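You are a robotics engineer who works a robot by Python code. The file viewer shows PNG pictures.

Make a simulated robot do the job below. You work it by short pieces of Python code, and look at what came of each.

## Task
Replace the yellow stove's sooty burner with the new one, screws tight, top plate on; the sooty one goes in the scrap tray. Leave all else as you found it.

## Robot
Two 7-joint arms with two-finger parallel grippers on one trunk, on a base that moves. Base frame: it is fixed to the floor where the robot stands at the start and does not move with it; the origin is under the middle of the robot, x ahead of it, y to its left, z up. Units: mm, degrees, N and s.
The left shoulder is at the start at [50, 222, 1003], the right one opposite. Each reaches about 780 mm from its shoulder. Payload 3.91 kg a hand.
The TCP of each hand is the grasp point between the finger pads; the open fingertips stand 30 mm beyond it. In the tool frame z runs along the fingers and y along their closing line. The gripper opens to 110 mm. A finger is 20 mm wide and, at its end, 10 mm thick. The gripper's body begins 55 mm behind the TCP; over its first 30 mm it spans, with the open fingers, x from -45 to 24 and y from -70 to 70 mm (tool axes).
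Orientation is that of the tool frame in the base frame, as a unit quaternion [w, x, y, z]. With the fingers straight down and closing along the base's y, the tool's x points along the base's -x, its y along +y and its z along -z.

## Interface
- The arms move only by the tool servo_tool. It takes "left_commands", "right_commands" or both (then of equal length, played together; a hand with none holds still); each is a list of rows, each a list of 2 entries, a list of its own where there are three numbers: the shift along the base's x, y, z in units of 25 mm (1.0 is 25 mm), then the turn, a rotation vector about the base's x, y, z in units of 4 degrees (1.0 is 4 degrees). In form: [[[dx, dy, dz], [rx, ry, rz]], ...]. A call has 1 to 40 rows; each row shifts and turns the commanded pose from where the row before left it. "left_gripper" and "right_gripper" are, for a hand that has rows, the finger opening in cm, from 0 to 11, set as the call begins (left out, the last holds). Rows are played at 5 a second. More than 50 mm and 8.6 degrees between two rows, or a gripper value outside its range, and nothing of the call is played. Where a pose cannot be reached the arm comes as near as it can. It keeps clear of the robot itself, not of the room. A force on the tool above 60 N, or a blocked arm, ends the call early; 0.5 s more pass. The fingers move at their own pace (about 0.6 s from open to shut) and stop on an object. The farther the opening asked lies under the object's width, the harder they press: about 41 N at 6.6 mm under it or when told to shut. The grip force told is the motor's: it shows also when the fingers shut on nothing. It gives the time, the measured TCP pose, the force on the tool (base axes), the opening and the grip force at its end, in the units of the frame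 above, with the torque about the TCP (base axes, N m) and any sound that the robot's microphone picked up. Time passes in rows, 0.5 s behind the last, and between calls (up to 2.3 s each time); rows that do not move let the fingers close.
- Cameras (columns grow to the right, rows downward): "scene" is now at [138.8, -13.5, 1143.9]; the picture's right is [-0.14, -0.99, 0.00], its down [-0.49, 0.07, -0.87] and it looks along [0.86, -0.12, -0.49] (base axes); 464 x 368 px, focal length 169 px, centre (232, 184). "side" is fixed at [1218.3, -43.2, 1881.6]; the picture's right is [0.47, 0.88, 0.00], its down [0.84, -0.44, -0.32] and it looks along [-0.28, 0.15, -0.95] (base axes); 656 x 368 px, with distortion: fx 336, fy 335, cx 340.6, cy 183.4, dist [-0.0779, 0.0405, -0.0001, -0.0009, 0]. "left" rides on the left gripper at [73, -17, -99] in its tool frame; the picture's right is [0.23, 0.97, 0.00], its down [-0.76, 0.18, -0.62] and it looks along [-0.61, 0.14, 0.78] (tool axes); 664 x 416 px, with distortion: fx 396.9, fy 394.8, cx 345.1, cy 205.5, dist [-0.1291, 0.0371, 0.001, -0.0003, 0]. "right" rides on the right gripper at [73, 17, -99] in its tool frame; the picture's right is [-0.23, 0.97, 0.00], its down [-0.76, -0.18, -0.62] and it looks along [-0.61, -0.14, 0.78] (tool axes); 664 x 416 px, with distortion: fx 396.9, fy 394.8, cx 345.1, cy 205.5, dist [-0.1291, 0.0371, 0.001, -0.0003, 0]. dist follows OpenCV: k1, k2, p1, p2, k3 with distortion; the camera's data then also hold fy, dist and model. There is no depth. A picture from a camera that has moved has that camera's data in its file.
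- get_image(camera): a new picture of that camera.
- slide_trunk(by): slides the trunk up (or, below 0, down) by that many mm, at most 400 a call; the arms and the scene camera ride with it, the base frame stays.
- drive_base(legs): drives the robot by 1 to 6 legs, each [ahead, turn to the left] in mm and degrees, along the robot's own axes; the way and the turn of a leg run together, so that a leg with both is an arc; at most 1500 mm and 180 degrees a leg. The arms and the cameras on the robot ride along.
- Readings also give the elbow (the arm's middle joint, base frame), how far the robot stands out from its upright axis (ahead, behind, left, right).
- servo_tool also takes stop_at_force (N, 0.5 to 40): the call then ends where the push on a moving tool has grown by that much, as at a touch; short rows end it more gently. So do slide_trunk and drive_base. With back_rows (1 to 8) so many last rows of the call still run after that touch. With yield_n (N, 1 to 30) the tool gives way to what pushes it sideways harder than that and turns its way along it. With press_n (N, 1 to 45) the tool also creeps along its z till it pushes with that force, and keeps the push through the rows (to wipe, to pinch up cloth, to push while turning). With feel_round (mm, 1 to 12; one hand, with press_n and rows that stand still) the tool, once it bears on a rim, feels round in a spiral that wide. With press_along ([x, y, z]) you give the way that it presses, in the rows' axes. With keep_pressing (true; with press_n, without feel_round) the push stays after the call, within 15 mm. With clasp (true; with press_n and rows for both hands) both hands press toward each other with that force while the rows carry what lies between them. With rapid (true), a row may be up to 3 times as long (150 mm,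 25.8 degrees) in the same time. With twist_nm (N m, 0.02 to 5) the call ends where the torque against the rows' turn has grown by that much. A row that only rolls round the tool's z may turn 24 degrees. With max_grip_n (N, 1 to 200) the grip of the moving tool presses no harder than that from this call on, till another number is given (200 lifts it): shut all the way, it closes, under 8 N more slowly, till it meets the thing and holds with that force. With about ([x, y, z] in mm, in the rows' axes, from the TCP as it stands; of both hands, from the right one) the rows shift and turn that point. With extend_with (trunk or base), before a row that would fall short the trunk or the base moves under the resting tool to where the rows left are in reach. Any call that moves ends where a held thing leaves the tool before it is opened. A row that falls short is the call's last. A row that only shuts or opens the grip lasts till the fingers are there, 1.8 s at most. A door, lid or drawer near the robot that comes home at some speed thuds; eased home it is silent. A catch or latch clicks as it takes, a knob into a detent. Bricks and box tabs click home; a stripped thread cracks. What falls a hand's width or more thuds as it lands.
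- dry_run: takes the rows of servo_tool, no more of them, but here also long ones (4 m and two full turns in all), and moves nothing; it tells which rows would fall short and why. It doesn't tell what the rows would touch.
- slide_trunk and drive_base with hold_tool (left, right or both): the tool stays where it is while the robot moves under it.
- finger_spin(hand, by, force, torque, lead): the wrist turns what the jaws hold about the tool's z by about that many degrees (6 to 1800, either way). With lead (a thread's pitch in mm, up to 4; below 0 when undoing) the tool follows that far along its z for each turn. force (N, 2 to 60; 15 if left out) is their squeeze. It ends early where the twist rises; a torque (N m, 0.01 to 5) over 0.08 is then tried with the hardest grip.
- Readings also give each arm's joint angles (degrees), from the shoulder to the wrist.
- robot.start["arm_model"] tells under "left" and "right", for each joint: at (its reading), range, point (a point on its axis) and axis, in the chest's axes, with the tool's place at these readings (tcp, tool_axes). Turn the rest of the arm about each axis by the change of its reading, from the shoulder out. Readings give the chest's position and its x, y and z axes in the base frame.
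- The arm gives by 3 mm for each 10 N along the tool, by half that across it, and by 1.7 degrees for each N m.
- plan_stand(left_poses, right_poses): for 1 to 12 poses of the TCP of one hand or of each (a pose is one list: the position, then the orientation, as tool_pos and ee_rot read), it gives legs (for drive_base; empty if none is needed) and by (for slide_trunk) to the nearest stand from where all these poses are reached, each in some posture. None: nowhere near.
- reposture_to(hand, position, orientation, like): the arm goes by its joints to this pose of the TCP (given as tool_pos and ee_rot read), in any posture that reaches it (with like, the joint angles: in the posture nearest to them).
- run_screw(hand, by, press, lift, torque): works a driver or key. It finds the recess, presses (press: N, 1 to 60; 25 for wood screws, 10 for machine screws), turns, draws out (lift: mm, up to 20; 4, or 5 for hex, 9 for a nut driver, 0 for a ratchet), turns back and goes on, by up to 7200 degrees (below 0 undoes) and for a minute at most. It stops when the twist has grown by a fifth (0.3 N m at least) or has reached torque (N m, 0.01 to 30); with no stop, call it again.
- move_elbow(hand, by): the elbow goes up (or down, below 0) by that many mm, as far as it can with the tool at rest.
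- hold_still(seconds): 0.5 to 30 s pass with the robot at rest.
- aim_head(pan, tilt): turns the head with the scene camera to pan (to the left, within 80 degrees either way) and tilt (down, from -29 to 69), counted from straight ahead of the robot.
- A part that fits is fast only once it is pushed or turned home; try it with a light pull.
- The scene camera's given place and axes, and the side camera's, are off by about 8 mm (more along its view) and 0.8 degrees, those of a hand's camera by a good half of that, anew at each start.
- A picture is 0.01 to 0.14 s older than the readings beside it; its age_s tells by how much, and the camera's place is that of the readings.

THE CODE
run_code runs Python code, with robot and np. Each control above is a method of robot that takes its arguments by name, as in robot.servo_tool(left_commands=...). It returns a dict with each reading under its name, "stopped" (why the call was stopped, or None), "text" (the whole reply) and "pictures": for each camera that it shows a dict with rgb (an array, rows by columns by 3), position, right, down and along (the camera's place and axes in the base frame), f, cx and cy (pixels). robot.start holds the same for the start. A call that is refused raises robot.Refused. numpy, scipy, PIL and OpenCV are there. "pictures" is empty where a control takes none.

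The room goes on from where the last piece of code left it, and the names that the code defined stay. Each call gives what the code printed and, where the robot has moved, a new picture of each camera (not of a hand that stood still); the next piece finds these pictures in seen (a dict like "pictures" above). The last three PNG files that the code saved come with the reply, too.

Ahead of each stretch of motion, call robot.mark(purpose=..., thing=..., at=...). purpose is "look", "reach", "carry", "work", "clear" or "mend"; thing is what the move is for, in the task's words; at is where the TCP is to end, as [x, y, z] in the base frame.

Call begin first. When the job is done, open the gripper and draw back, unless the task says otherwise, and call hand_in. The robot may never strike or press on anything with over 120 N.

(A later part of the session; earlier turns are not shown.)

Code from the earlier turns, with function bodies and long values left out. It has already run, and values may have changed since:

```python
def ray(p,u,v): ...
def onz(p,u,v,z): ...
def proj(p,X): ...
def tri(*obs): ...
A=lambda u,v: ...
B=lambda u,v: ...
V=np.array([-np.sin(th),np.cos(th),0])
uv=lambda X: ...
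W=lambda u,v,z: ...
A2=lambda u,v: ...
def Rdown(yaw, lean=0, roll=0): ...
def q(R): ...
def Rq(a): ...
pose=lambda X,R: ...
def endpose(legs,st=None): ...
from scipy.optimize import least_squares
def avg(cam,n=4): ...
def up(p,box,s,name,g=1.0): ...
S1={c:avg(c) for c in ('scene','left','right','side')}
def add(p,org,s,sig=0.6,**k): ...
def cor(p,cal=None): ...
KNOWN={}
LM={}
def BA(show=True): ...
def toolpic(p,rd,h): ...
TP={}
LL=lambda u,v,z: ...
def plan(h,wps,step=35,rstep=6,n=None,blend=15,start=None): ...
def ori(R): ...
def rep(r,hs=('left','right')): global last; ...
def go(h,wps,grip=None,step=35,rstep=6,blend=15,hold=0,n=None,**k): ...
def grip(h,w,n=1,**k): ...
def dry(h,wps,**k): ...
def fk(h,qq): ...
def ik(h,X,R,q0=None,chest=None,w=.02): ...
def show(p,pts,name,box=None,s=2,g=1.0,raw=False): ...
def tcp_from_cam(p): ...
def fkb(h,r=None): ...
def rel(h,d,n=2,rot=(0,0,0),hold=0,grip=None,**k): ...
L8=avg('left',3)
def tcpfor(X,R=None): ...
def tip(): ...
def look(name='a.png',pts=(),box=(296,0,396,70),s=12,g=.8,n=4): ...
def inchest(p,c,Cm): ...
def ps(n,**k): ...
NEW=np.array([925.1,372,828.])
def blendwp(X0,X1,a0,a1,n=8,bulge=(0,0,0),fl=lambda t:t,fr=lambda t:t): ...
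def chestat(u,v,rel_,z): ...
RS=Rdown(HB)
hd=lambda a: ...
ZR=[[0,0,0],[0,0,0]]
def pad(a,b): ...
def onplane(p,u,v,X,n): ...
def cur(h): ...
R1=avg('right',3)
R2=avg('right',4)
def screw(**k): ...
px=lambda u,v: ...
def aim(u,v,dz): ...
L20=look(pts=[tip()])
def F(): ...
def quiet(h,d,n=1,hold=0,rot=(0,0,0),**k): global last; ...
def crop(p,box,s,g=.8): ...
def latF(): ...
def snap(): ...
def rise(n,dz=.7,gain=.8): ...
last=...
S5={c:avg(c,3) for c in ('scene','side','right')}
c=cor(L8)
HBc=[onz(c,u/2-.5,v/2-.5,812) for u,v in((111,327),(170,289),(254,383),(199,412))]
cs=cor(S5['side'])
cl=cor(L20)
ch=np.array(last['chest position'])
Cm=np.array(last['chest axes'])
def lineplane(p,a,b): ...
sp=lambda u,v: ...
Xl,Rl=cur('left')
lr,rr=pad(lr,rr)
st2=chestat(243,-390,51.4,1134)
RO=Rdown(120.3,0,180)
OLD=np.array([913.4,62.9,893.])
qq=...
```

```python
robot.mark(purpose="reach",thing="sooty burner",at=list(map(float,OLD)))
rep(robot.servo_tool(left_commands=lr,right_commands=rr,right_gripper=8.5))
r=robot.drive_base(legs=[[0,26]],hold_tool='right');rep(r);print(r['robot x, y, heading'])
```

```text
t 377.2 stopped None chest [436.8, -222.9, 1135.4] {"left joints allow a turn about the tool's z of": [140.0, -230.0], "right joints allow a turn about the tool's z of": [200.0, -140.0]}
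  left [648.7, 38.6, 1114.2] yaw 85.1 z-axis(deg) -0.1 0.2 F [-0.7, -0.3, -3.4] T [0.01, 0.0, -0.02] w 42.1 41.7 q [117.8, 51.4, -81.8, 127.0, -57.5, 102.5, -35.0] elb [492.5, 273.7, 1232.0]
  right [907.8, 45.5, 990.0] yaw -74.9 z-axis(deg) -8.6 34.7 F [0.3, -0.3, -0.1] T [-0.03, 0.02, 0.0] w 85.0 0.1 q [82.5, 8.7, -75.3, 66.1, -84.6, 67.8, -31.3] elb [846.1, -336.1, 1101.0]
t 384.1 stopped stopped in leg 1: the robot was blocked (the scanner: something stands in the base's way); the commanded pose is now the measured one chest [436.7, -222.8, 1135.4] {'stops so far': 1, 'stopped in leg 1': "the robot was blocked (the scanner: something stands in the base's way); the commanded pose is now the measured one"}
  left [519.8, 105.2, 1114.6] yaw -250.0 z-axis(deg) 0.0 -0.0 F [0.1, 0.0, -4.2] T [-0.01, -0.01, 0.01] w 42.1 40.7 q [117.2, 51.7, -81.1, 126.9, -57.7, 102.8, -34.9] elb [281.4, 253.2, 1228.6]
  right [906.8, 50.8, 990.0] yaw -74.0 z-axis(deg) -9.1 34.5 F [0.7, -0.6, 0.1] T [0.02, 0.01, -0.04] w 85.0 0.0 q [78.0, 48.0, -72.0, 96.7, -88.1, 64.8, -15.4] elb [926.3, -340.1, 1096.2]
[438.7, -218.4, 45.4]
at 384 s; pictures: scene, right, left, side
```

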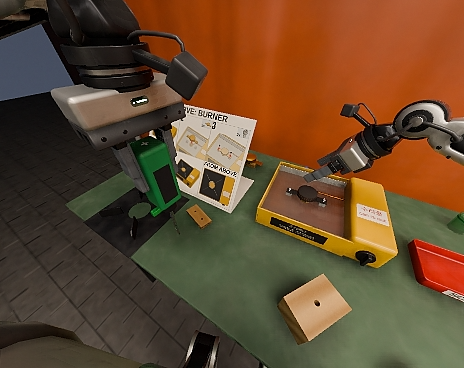

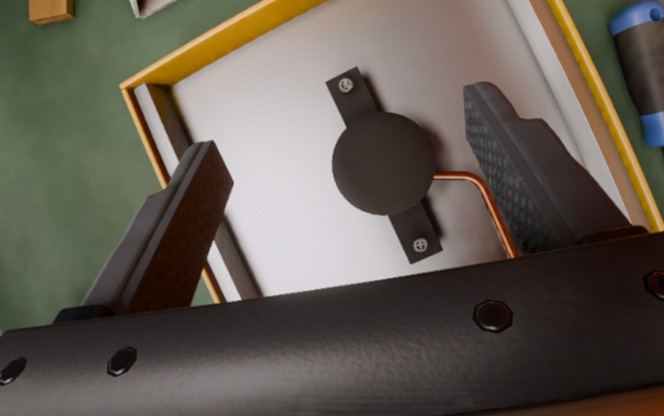

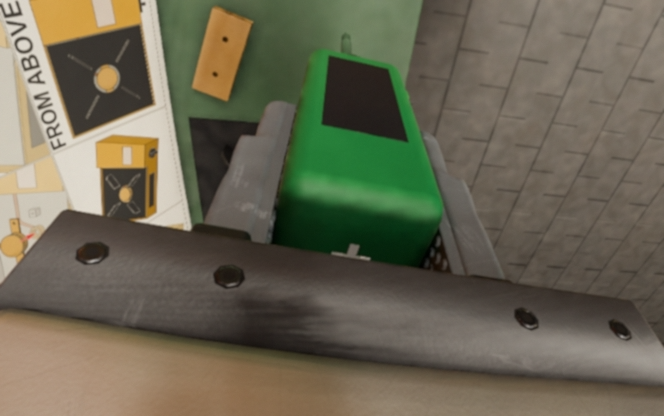

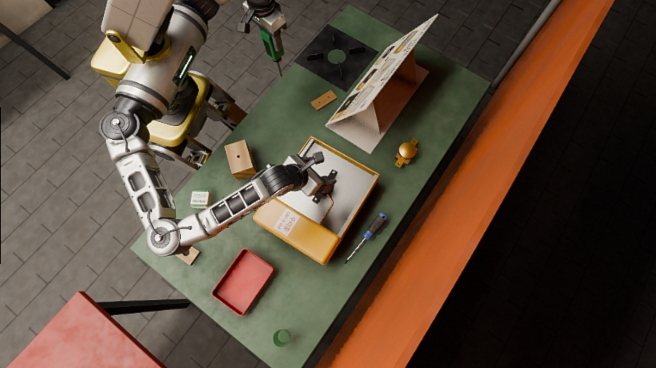

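```python
R14=avg('right',4)
add(R1,(0,0),2,1.0,sc1=(743,380),sBL=(862,62),pB=(657,204),h1=(180,377),h2=(177,437),e2=(779,57))
add(R2,(260,0),5,1.0,sc1=(454,284),sc2=(935,594))
add(R2,(0,0),1,1.0,sFL=(183,104))
add(R14,(0,0),1,1.0,sFL=(120,86.5))
KNOWN.update(sc1=np.array([887.2,108.3,863.5]),sc2=np.array([939.5,18.2,863.5]))
BA(['hb','e1','e2','new','old'])
show(R14,[[887.2,108.3,868],[939.5,18.2,868]]+[[913.4+28*np.cos(a),63.2+28*np.sin(a),878] for a in np.linspace(0,6.28,13)],'a.png',(280,50,490,280),5,.7)
show(R2,[[913.4+28*np.cos(a),63.2+28*np.sin(a),z] for a in np.linspace(0,6.28,13) for z in(878,860)],'b.png',(320,20,500,160),7,.7)
```

```text
old [913.2  62.9 878.3] uv [ 842.2 -358.5] +- [1.2 0.9 2.1]
new [924.3 369.1 835.8] uv [991.1 -90.8] +- [1.3 2.  2.3]
e1 [901.3 417.6 820.8] uv [992.6 -37.1] +- [1.2 3.  3.5]
e2 [947.7 324.5 818.7] uv [ 991.7 -141.1] +- [0.9 1.8 1.8]
hb [ 887.7 -420.9  811.9] uv [ 599.8 -778. ] +- [1.  1.1 2.1]
scene [-4.06, 7.98, -4.83, -0.58, 0.17, 0.0] [1.03, 1.27, 0.92, 0.14, 0.1, 0.12]
side [0.05, 2.0, 4.74, -0.61, 0.2, 0.34] [3.75, 3.72, 2.2, 0.19, 0.19, 0.12]
left [-2.07, 3.87, -1.18, 0.2, 0.29, 0.35] [0.34, 0.37, 0.46, 0.07, 0.07, 0.07]
right [0.91, 0.89, 12.47, -0.4, 0.42, 0.34] [0.36, 0.38, 0.42, 0.09, 0.09, 0.1]
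  big pF left [ 691.7  -12.9 1258.2] [-0.2 -1.9]
  big h1 scene [ 138.8  -13.5 1143.9] [-1.1  0.8]
  big fFLi scene [ 551.6 -159.2 1253.7] [0.3 1.5]
  big sFL left [ 614.6 -149.4 1181.3] [-2.1  1.9]
  big sc1 left [ 833.2   58.7 1176.5] [-1.1 -0.7]
  big sc1 right [ 891.4  -34.1 1099.7] [2.2 1.2]
  big sFL right [ 920.9   54.8 1113.2] [ 0.2 -3.9]
at 384 s; pictures: a.png, b.png
```

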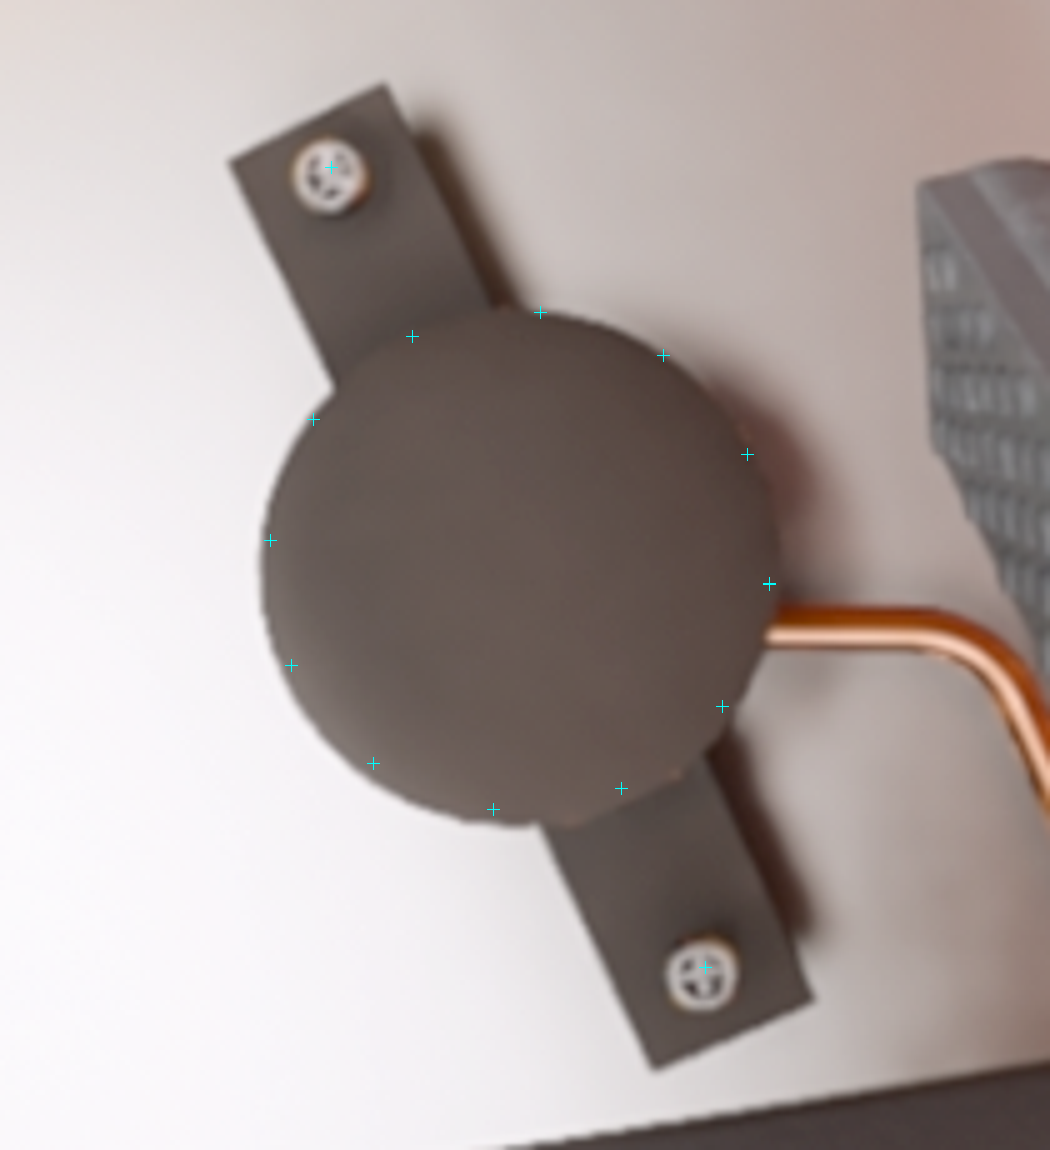

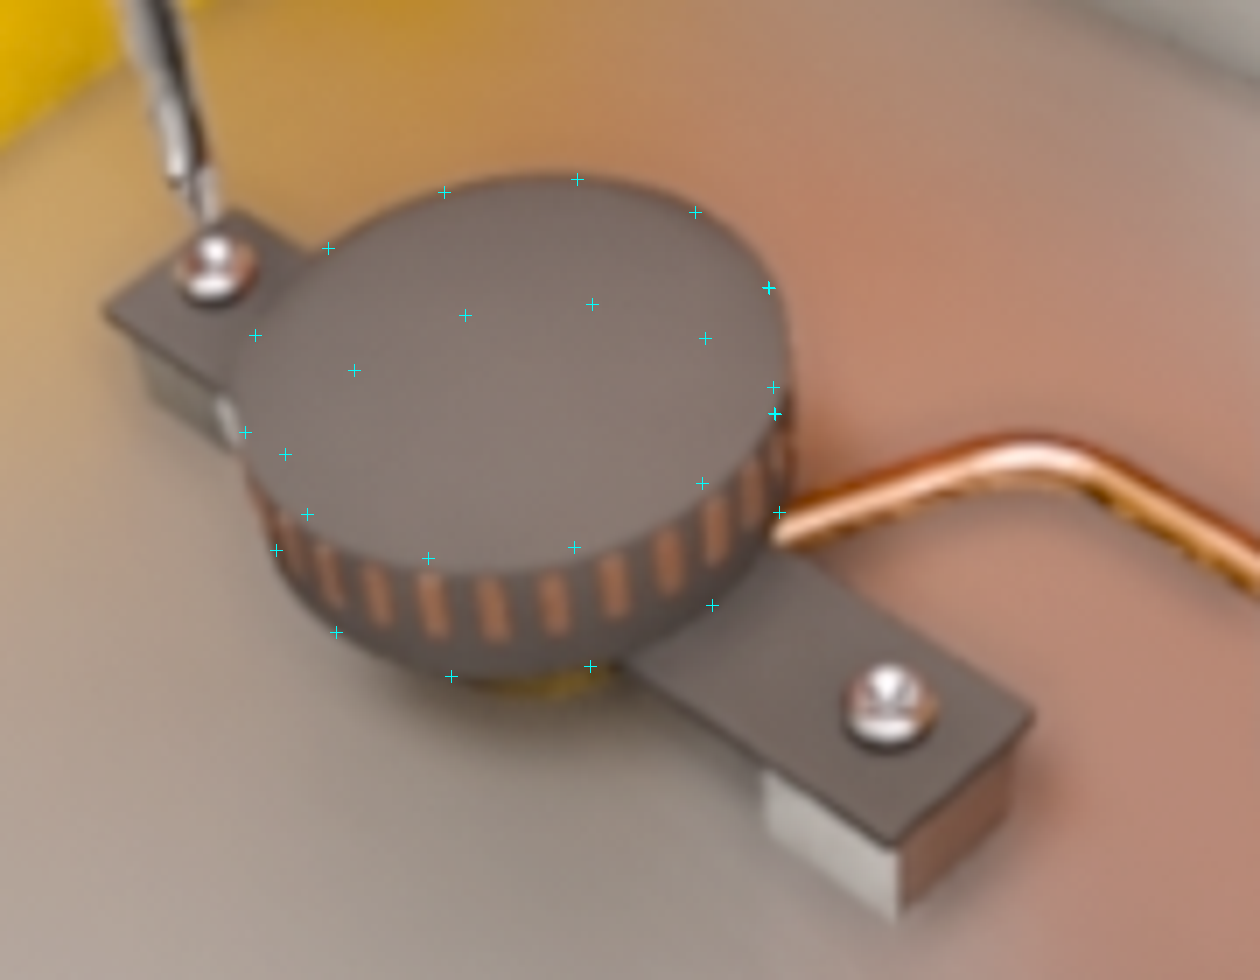

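```python
RO=Rdown(120.2,0,180);OLD=np.array([913.5,62.8,889.5])
HBK=np.array([887.7,-420.9,811.9])
dry('right',[(OLD+[0,0,45],RO),(OLD,RO),(OLD+[0,0,90],RO),(HBK+[0,0,150],Rdown(60,0,180)),(HBK+[0,0,35],Rdown(60,0,180))])
go('right',[(OLD+[0,0,40],RO),(OLD,RO)],step=18,rstep=5,blend=8)
X,R=cur('right');print(X,ori(R))
R15=avg('right',4)
show(R15,[[887.2,108.3,868],[939.5,18.2,868]]+[[913.4+29.7*np.cos(a),63.2+29.7*np.sin(a),877] for a in np.linspace(0,6.28,13)],'a.png',None,2,.7)
```

```text
every row is in reach
t 386.9 stopped None chest [436.7, -222.8, 1135.4] {"right joints allow a turn about the tool's z of": [200.0, -140.0], 'stops so far': 1}
  right [913.8, 60.6, 890.3] yaw -59.7 z-axis(deg) -0.1 -0.1 F [-0.4, 0.0, 0.0] T [-0.03, -0.04, 0.04] w 85.0 0.1 q [82.1, 25.5, -87.6, 71.8, -96.3, 86.9, -28.9] elb [901.9, -228.5, 1094.9]
[913.   60.9 889.8] yaw -59.7 z-axis(deg) -0.1 -0.1
at 387 s; pictures: scene, right, side, a.png
```

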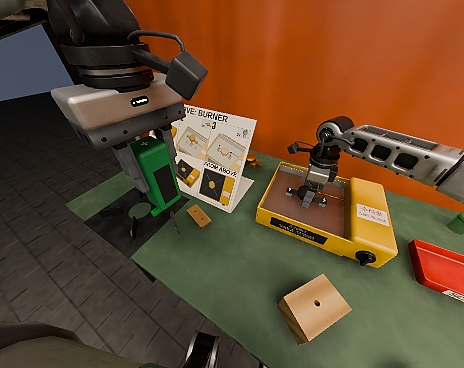

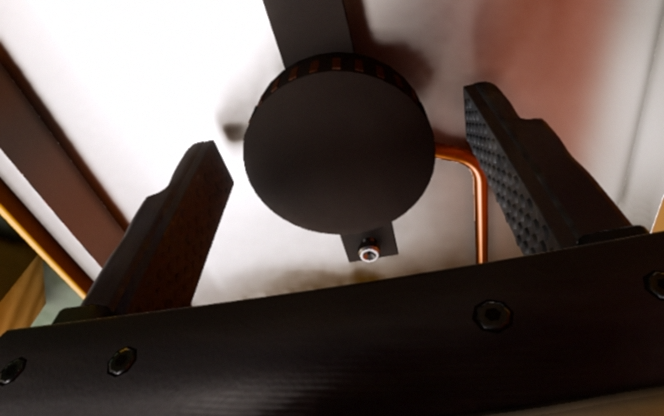

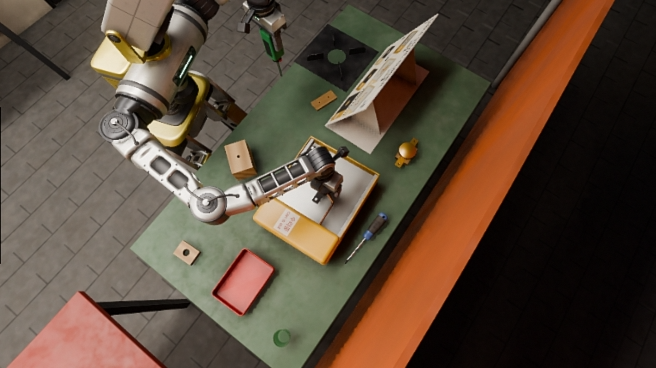

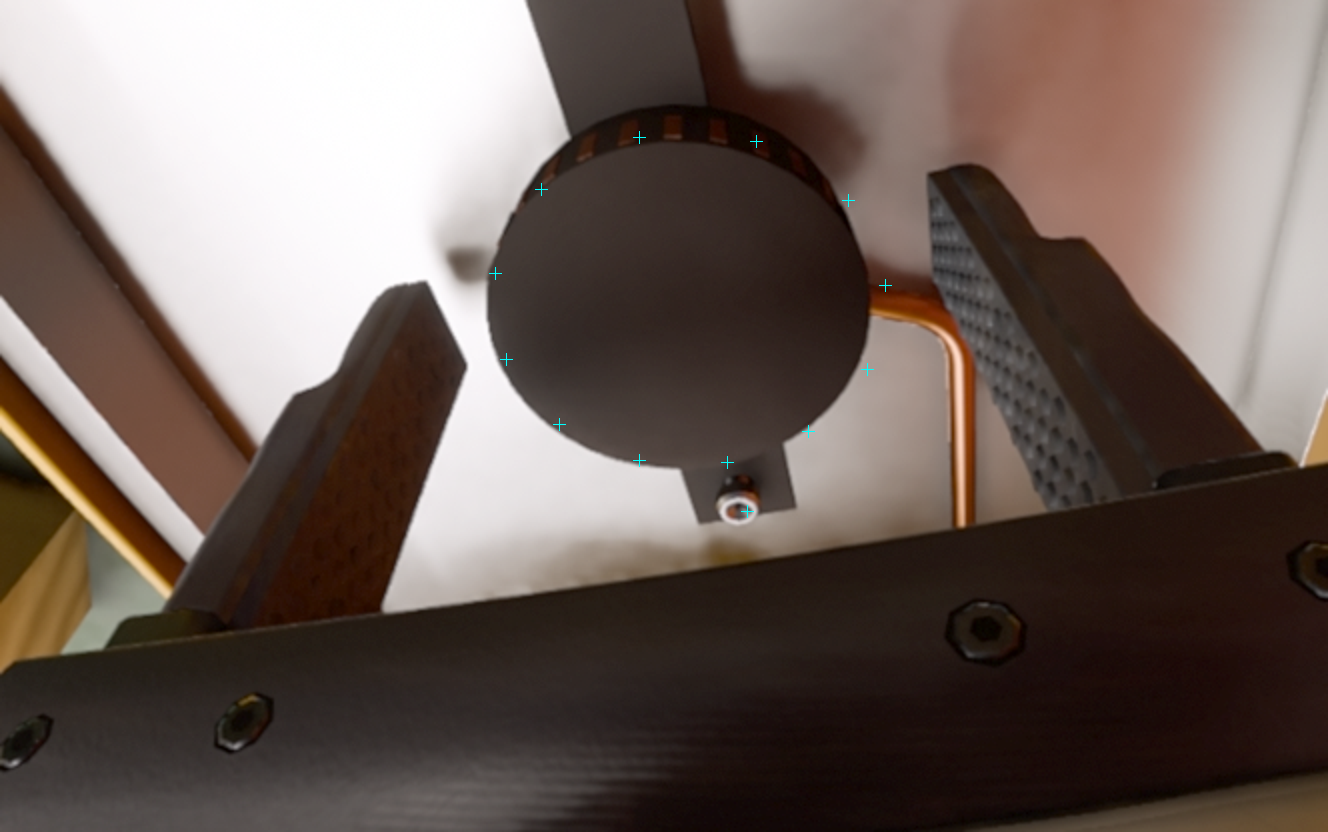

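```python
cr=cor(TP['right'])
def circ(pts):
    pts=np.array(pts)[:,:2];s=least_squares(lambda a:np.linalg.norm(pts-a[:2],axis=1)-a[2],[*pts.mean(0),30]);return s.x
cc=circ([onz(cr,u/2-.5,v/2-.5,13) for u,v in((487,300),(672,141),(871,298),(680,467),(520,390),(830,405),(780,172),(570,172))]);print(cc)
d=R.apply([cc[0],cc[1],0]);print(d)
quiet('right',d,1,5,right_gripper=0,max_grip_n=25);rep(last,('right',))
GO=cur('right');print(GO[0])
R16=avg('right',2)
```

```text
[ 0.2  0.2 29.2]
[ 0.1  0.3 -0. ]
389.2 [0.05, 0.28, -0.0] [914.5, 61.0, 890.0] Fm [0.46, -0.53, 0.24] T [0.02, -0.03, 0.01]  
t 389.2 stopped None chest [436.7, -222.8, 1135.4] {'left_mean force': [0.04, -0.13, -3.29], 'right_mean force': [0.46, -0.53, 0.24], "right joints allow a turn about the tool's z of": [200.0, -140.0], 'stops so far': 1}
  right [914.5, 61.0, 890.0] yaw -59.7 z-axis(deg) -0.1 -0.2 F [-0.4, -0.2, 1.1] T [0.02, -0.03, 0.01] w 56.8 22.3 q [82.1, 25.2, -87.6, 71.3, -96.3, 87.0, -29.1] elb [899.6, -227.0, 1101.1]
[913.9  62.  889.6]
at 389 s; pictures: scene, right, side
```

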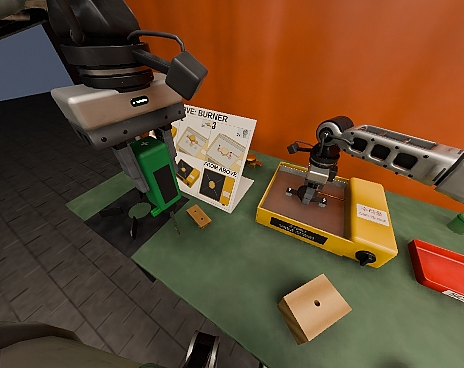

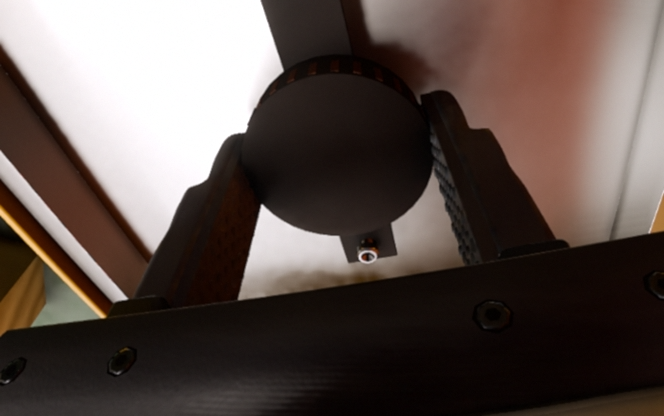

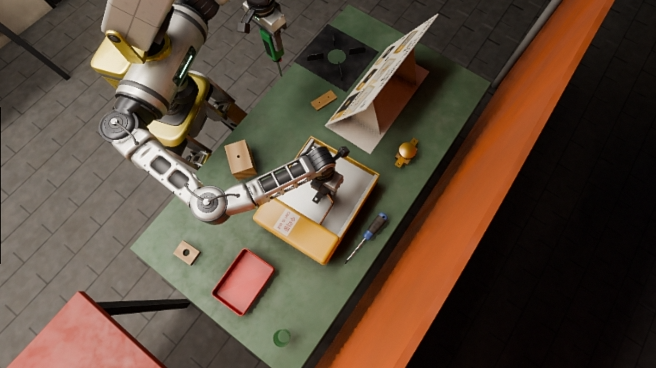

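```python
robot.mark(purpose="carry",thing="sooty burner",at=list(map(float,HBK+[0,0,36])))
rows=[[[0,0,z/25],[0,0,0]] for z in [1]*12+[2,3,4,4,3,2]]
rep(robot.servo_tool(right_commands=rows,stop_at_force=10),('right',))
R17=avg('right',3);up(R17,(220,0,480,290),4,'a.png',.6)
S6=avg('scene',3);up(S6,(270,160,350,225),14,'b.png',.6)
up(avg('side',3),(295,155,355,215),14,'c.png',.7)
```

```text
t 393.2 stopped None chest [436.8, -222.7, 1135.4] {"right joints allow a turn about the tool's z of": [200.0, -140.0], 'stops so far': 1}
  right [911.7, 64.0, 918.5] yaw -59.7 z-axis(deg) -0.2 -0.1 F [0.0, 0.5, -1.8] T [0.03, 0.0, -0.03] w 56.8 23.1 q [84.8, 25.3, -86.4, 72.0, -94.7, 90.0, -28.5] elb [900.2, -224.7, 1111.1]
at 393 s; pictures: scene, right, side, a.png, b.png, c.png
```

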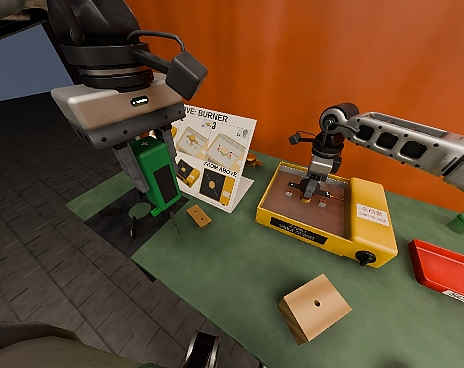

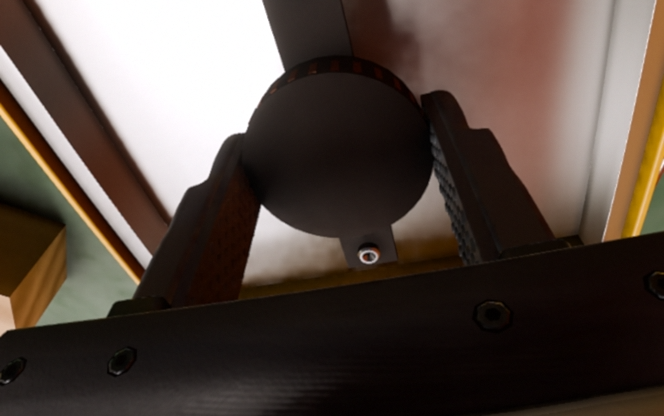

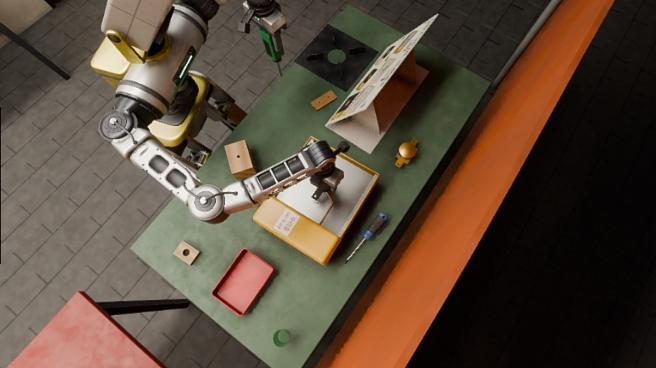

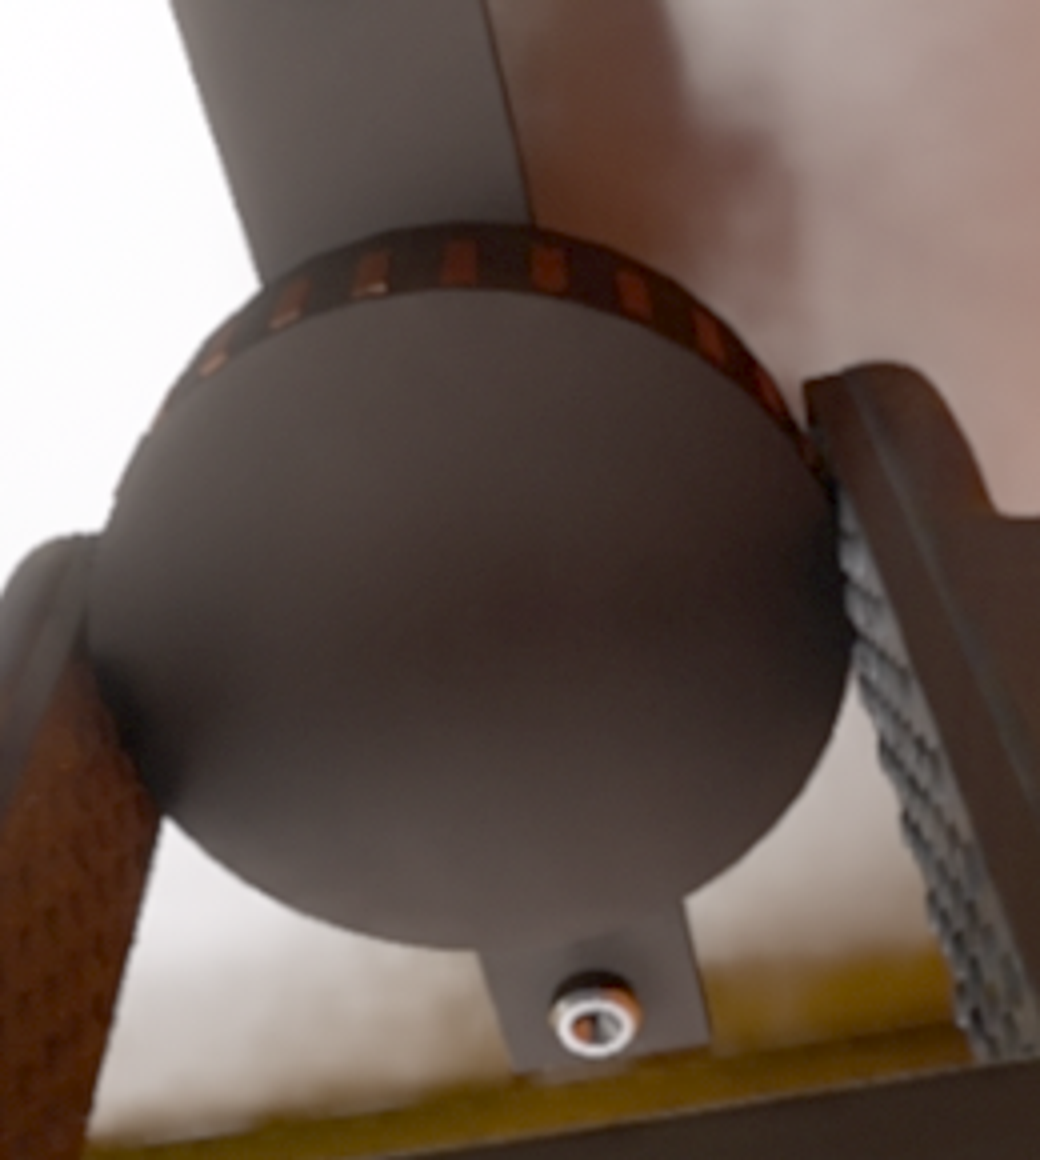

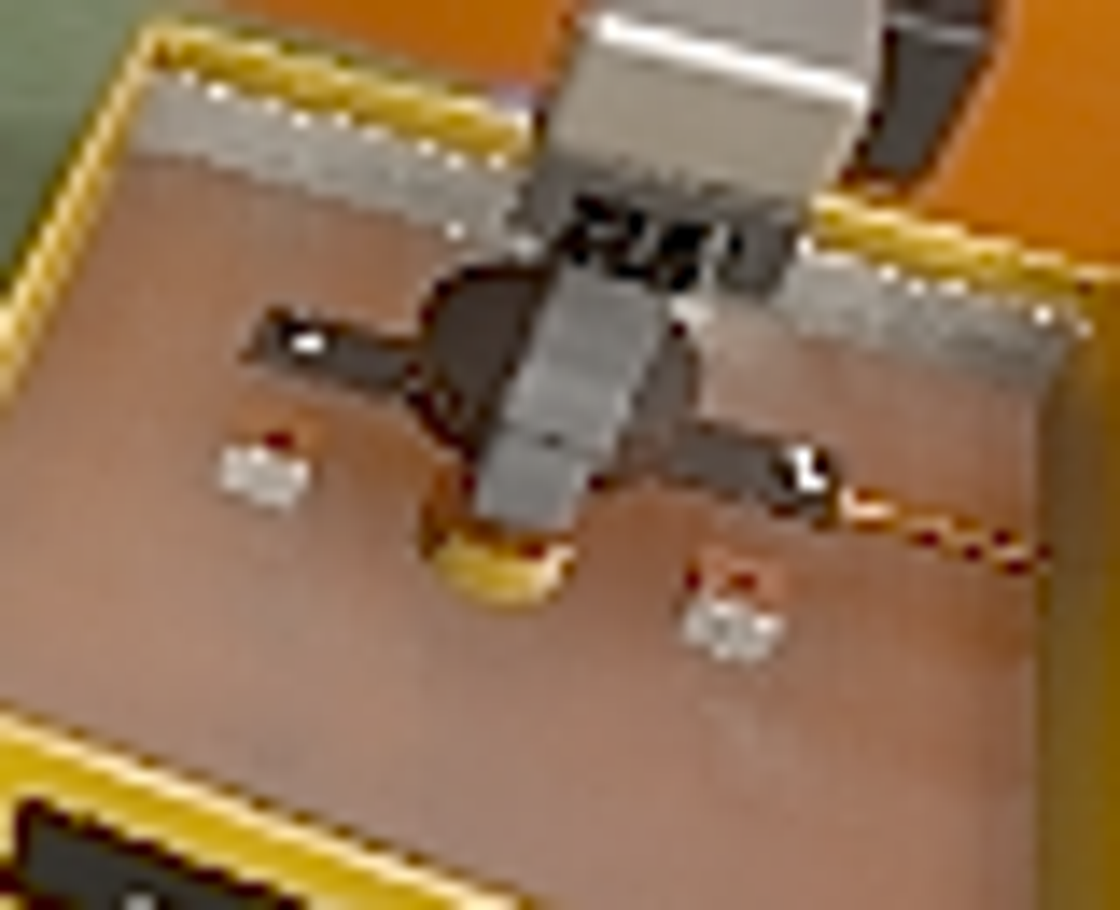

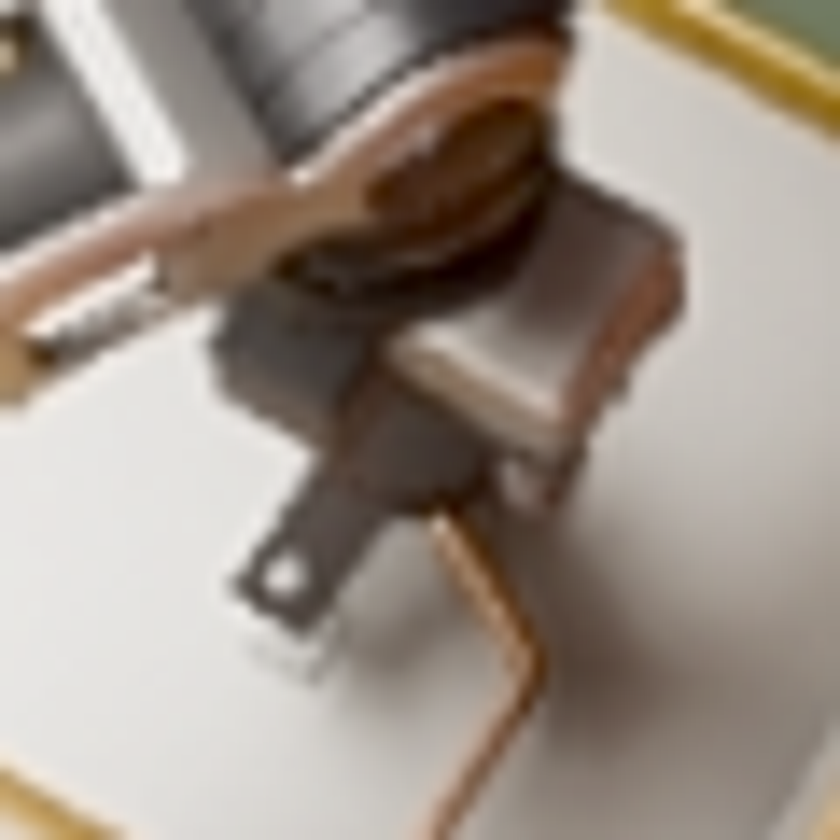

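```python
RH=Rdown(30,0,180)
X,R=cur('right')
wp=[(X+[0,0,55],RO),(W(720,-620,975),Rdown(70,0,180)),(HBK+[0,0,110],RH),(HBK+[0,0,70],RH)]
dry('right',wp+[(HBK+[0,0,30],RH),(HBK+[0,0,35]+52*hd(30),RH),(HBK+[0,0,35]-52*hd(30),RH)])
go('right',wp,step=28,blend=15)
X,R=cur('right');print(X,ori(R))
R18=avg('right',3)
show(R18,[HBK+a*hd(29.5)+b*hd(119.5) for a in(-35,35) for b in(-25,25)]+[HBK],'a.png',None,2,.7)
S7=avg('side',3);show(S7,[HBK],'b.png',(150,215,225,290),12,.7)
```

```text
every row is in reach
t 398.5 stopped None chest [438.8, -222.0, 1135.3] {"right joints allow a turn about the tool's z of": [150.0, -190.0], 'stops so far': 1}
  right [889.1, -419.8, 882.9] yaw -150.0 z-axis(deg) 0.2 -0.2 F [-0.3, 0.8, -1.9] T [0.02, 0.0, 0.01] w 56.8 23.1 q [81.9, 123.7, -99.6, 131.7, -97.9, 74.7, 23.8] elb [707.9, -632.7, 1153.2]
[ 888.8 -419.6  882.6] yaw -150.0 z-axis(deg) 0.1 -0.1
at 398 s; pictures: scene, right, side, a.png, b.png
```

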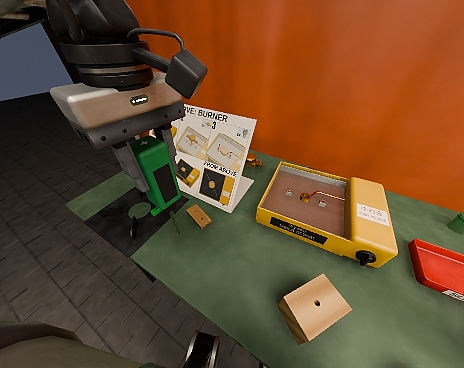

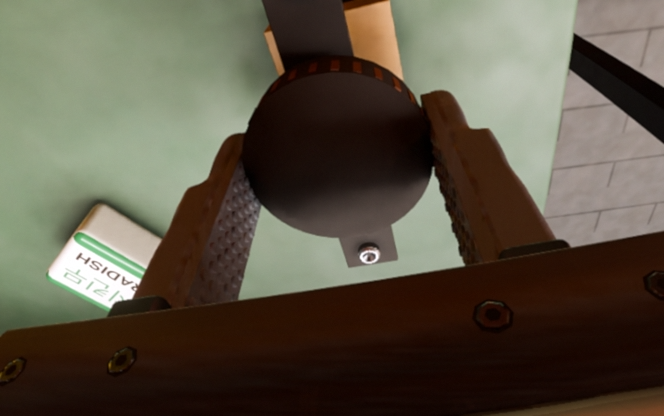

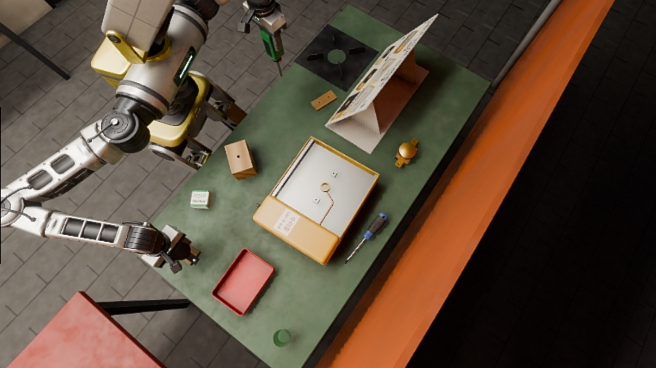

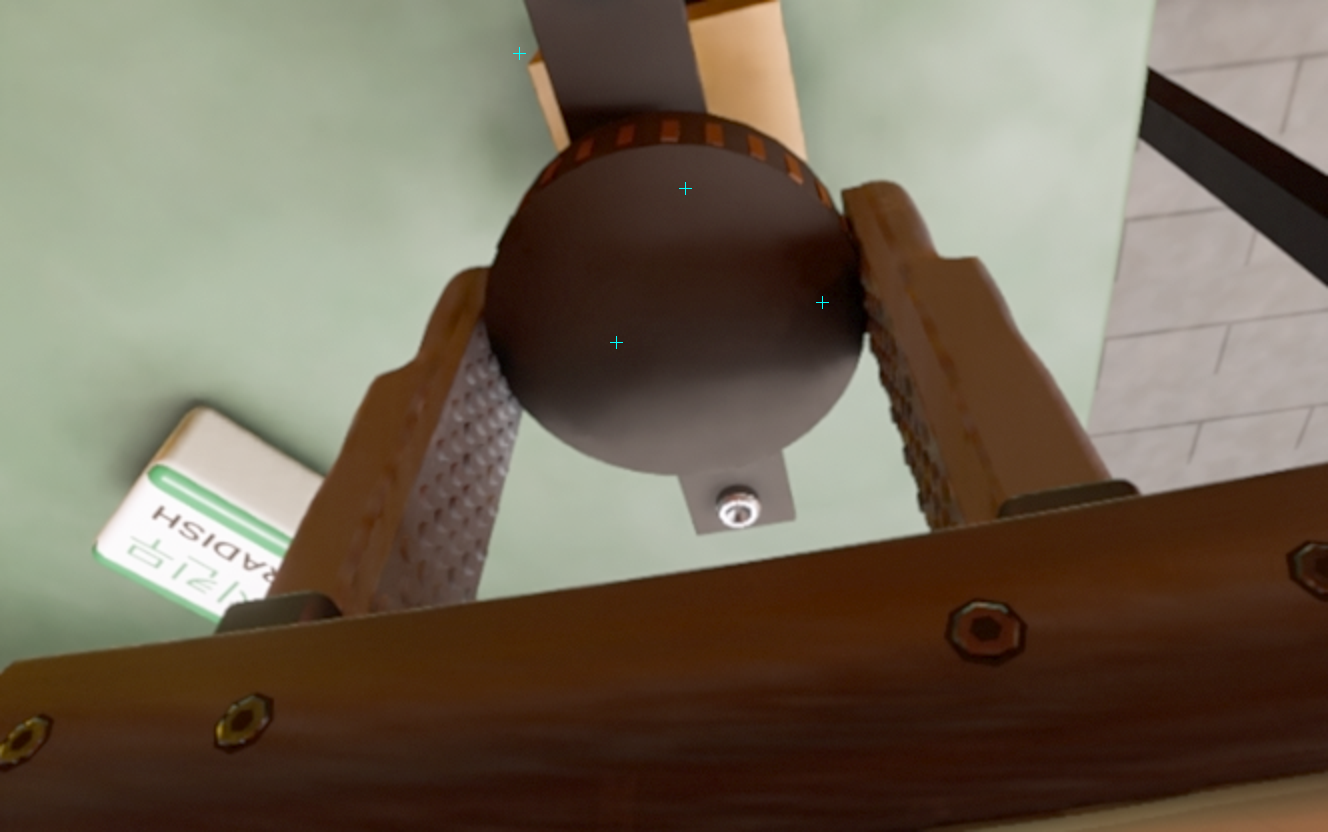

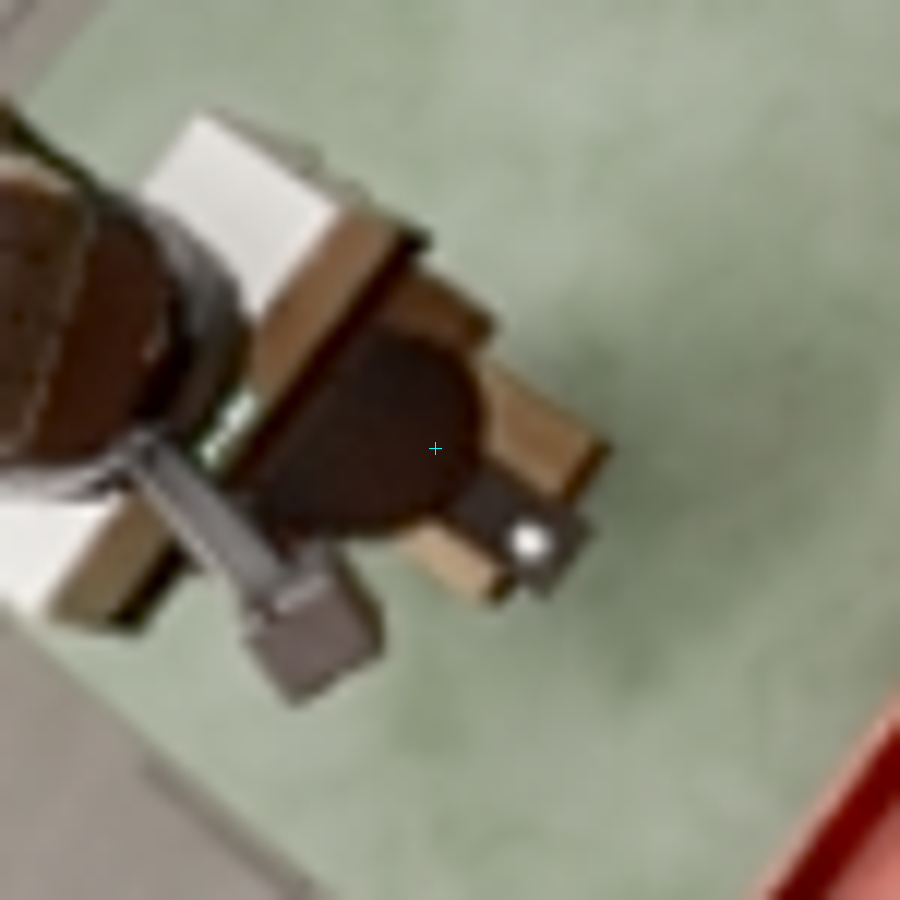

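```python
c1=cor(S1['right']);c=cor(R18)
for z in(812,815):
    k=[onz(c1,120+u/2.5-.5,v/2.5-.5,z) for u,v in((225,115),(130,163),(126,62),(98,62),(154,62))]
    m=[onz(c,u/2-.5,v/2-.5,z) for u,v in((528,66),(779,0))]
    print(k[:3],np.linalg.norm(k[0]-k[1]),np.linalg.norm(k[3]-k[4]),m,np.linalg.norm(m[0]-m[1]),k[2]+(m[0]+m[1]-k[0]-k[1])/2)
cc=circ([onz(cr,u/2-.5,v/2-.5,12.5) for u,v in((485,300),(672,143),(868,310),(680,474),(520,400),(830,410),(780,175),(570,174))]);print(cc)
Xc,Rc=tcp_from_cam(R18);print(Xc,Xc+Rc.apply([cc[0],cc[1],0]))
print(onz(cr,738/2,508/2,26),onz(cr,696/2,533/2,29),onz(cr,796/2,519/2,29),onz(cr,699/2,523/2,29),onz(cr,796/2,508/2,29))
```

```text
[array([ 905.9, -381.7,  812. ]), array([ 930.4, -423.8,  812. ]), array([ 887.9, -421. ,  812. ])] 48.68276949132425 23.11798463505879 [array([ 903.9, -384. ,  812. ]), array([ 929.4, -426.8,  812. ])] 49.86749529368303 [ 886.4 -423.5  812. ]
[array([ 905. , -380.9,  815. ]), array([ 929.2, -422.7,  815. ]), array([ 887.1, -419.8,  815. ])] 48.325940683381354 22.94853735452067 [array([ 904.8, -384.3,  815. ]), array([ 929.8, -426.3,  815. ])] 48.934122069097114 [ 887.3 -423.3  815. ]
[-0.3 -0.3 29.5]
[ 888.4 -419.3  882.4] [ 888.  -419.2  882.4]
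[-54.6  -0.4  26. ] [-63.3 -11.3  29. ] [-64.1  10.8  29. ] [-60.3 -10.   29. ] [-60.7  11.3  29. ]
at 398 s; pictures: none, as the robot has not moved
```

```python
rows=[[[-.6/25,-2/25,-4/25],[0,0,0]]]*2+[[[0,0,-3/25],[0,0,0]]]*11
rep(robot.servo_tool(right_commands=rows,stop_at_force=4),('right',))
print(cur('right')[0])
R19=avg('right',2)
up(avg('side',2),(150,215,225,290),12,'b.png',.7)
```

```text
t 401.7 stopped stopped in row 13 (right hand): the force on the tool changed by as much as was asked; the commanded pose now lies on the row's line, as far along as the tool got chest [438.7, -221.9, 1135.3] {"right joints allow a turn about the tool's z of": [150.0, -200.0], 'stops so far': 1, 'stopped in row 13 (right hand)': "the force on the tool changed by as much as was asked; the commanded pose now lies on the row's line, as far along as the tool got"}
  right [888.5, -425.2, 845.7] yaw -149.9 z-axis(deg) 0.3 -0.2 F [0.5, -0.3, -0.6] T [0.04, -0.03, -0.01] w 56.8 22.6 q [79.8, 121.8, -107.0, 129.2, -102.9, 66.7, 24.4] elb [718.7, -627.5, 1152.8]
[ 888.1 -425.7  845.8]
at 402 s; pictures: scene, right, side, b.png
```

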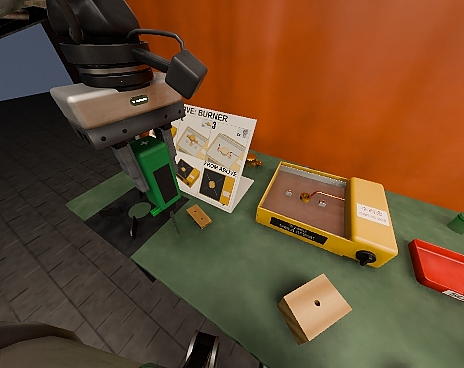

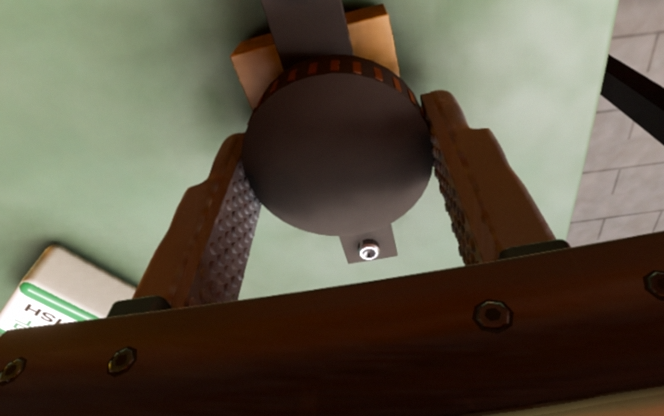

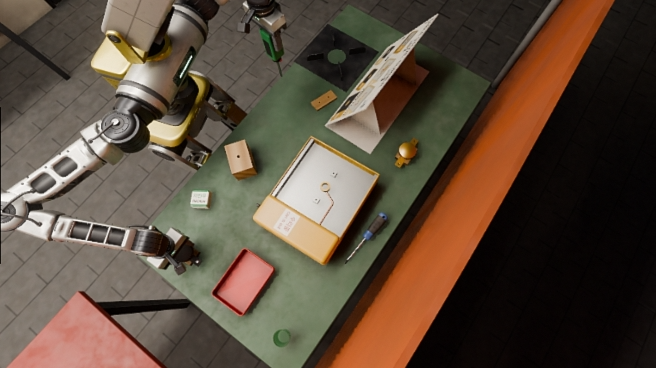

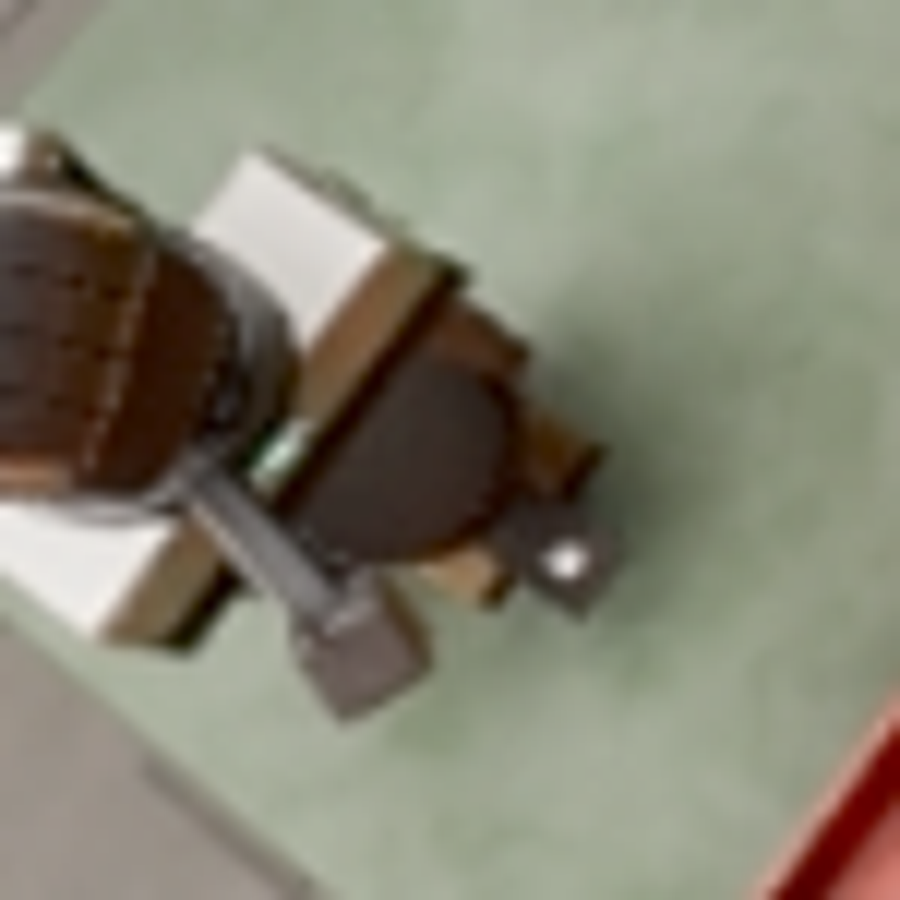

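```python
GH=cur('right')
robot.mark(purpose="clear",thing="sooty burner",at=list(map(float,GH[0]+[0,0,100])))
rows=[ZR]*2+plan('right',[(GH[0]+[0,0,45],None),(GH[0]+[35,30,110],Rdown(40,14,180))],step=25,blend=10)
rep(robot.servo_tool(right_commands=rows,right_gripper=8.5),('right',))
R20=avg('right',3)
print('strut base',[uv(onz(cor(L20),163,141,801)),uv(onz(cor(S1['side']),240+840/6-.5,80+328/6-.5,801))])
print('strut top',uv(onplane(cor(S1['side']),240+800/6-.5,80+127/6-.5,W(0,-100,0),V)))
NEWC=np.array([924.5,371.0,817.5])
for psi,lean in((60,45),(68,45),(68,40),(75,42)):
    R=Rdown(27+psi,lean,180);X=NEWC+2*hd(27+psi)-R.apply([-10,0,30])
    qq,e,pts=ik('right',X,R,[80,50,-90,60,-90,40,0],chestat(237,-412,70,1135));print(psi,lean,qq,round(e,1),uv(pts[3]),uv(pts[5]),[uv(X+R.apply(a)) for a in([24,-75,-110],[-24,-75,-110],[100,0,-115])])
```

```text
t 404.1 stopped None chest [436.1, -222.7, 1133.6] {"right joints allow a turn about the tool's z of": [160.0, -180.0], 'stops so far': 1}
  right [923.9, -396.9, 956.9] yaw -140.3 z-axis(deg) 10.4 8.9 F [-0.5, -0.1, 0.5] T [0.02, -0.03, -0.03] w 84.8 0.2 q [85.5, 127.2, -86.2, 132.6, -90.3, 74.8, 11.2] elb [691.0, -632.6, 1151.1]
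strut base [array([880. , -76.2, 801. ]), array([877.6, -77.3, 801. ])]
strut top [ 840.5 -100.  1017.4]
60 45 [ 66.6  69.9 -89.2  58.  -80.2  23.   -6.8] 0.0 [ 757.1 -429.8 1087.2] [ 918.9 -216.   980.1] [array([ 890.7, -114.8,  940.5]), array([ 873.8, -144.2,  906.6]), array([ 980.8, -108.9,  997.8])]
68 45 [ 59.5  68.4 -77.3  52.1 -65.5  29.  -32. ] 0.0 [ 754.6 -427.8 1074. ] [ 937.3 -225.   980.2] [array([ 895.3, -128.7,  940.5]), array([ 882.6, -160.2,  906.6]), array([ 983.6, -110.2,  997.8])]
68 40 [ 64.2  66.1 -80.3  48.3 -69.4  35.4 -28.7] 0.0 [ 754.2 -412.7 1077.5] [ 942.8 -211.3  992.5] [array([ 899.4, -118.5,  946.6]), array([ 885.6, -152.6,  915.7]), array([989.6, -95.6, 999.3])]
75 42 [ 59.5  64.5 -71.7  42.9 -61.8  39.8 -45.7] 0.0 [ 751.6 -409.6 1066.7] [ 956.5 -222.2  987.7] [array([ 902.5, -133.9,  944.3]), array([ 893.3, -168.3,  912.2]), array([ 988.7, -102. ,  998.9])]
at 404 s; pictures: scene, right, side
```

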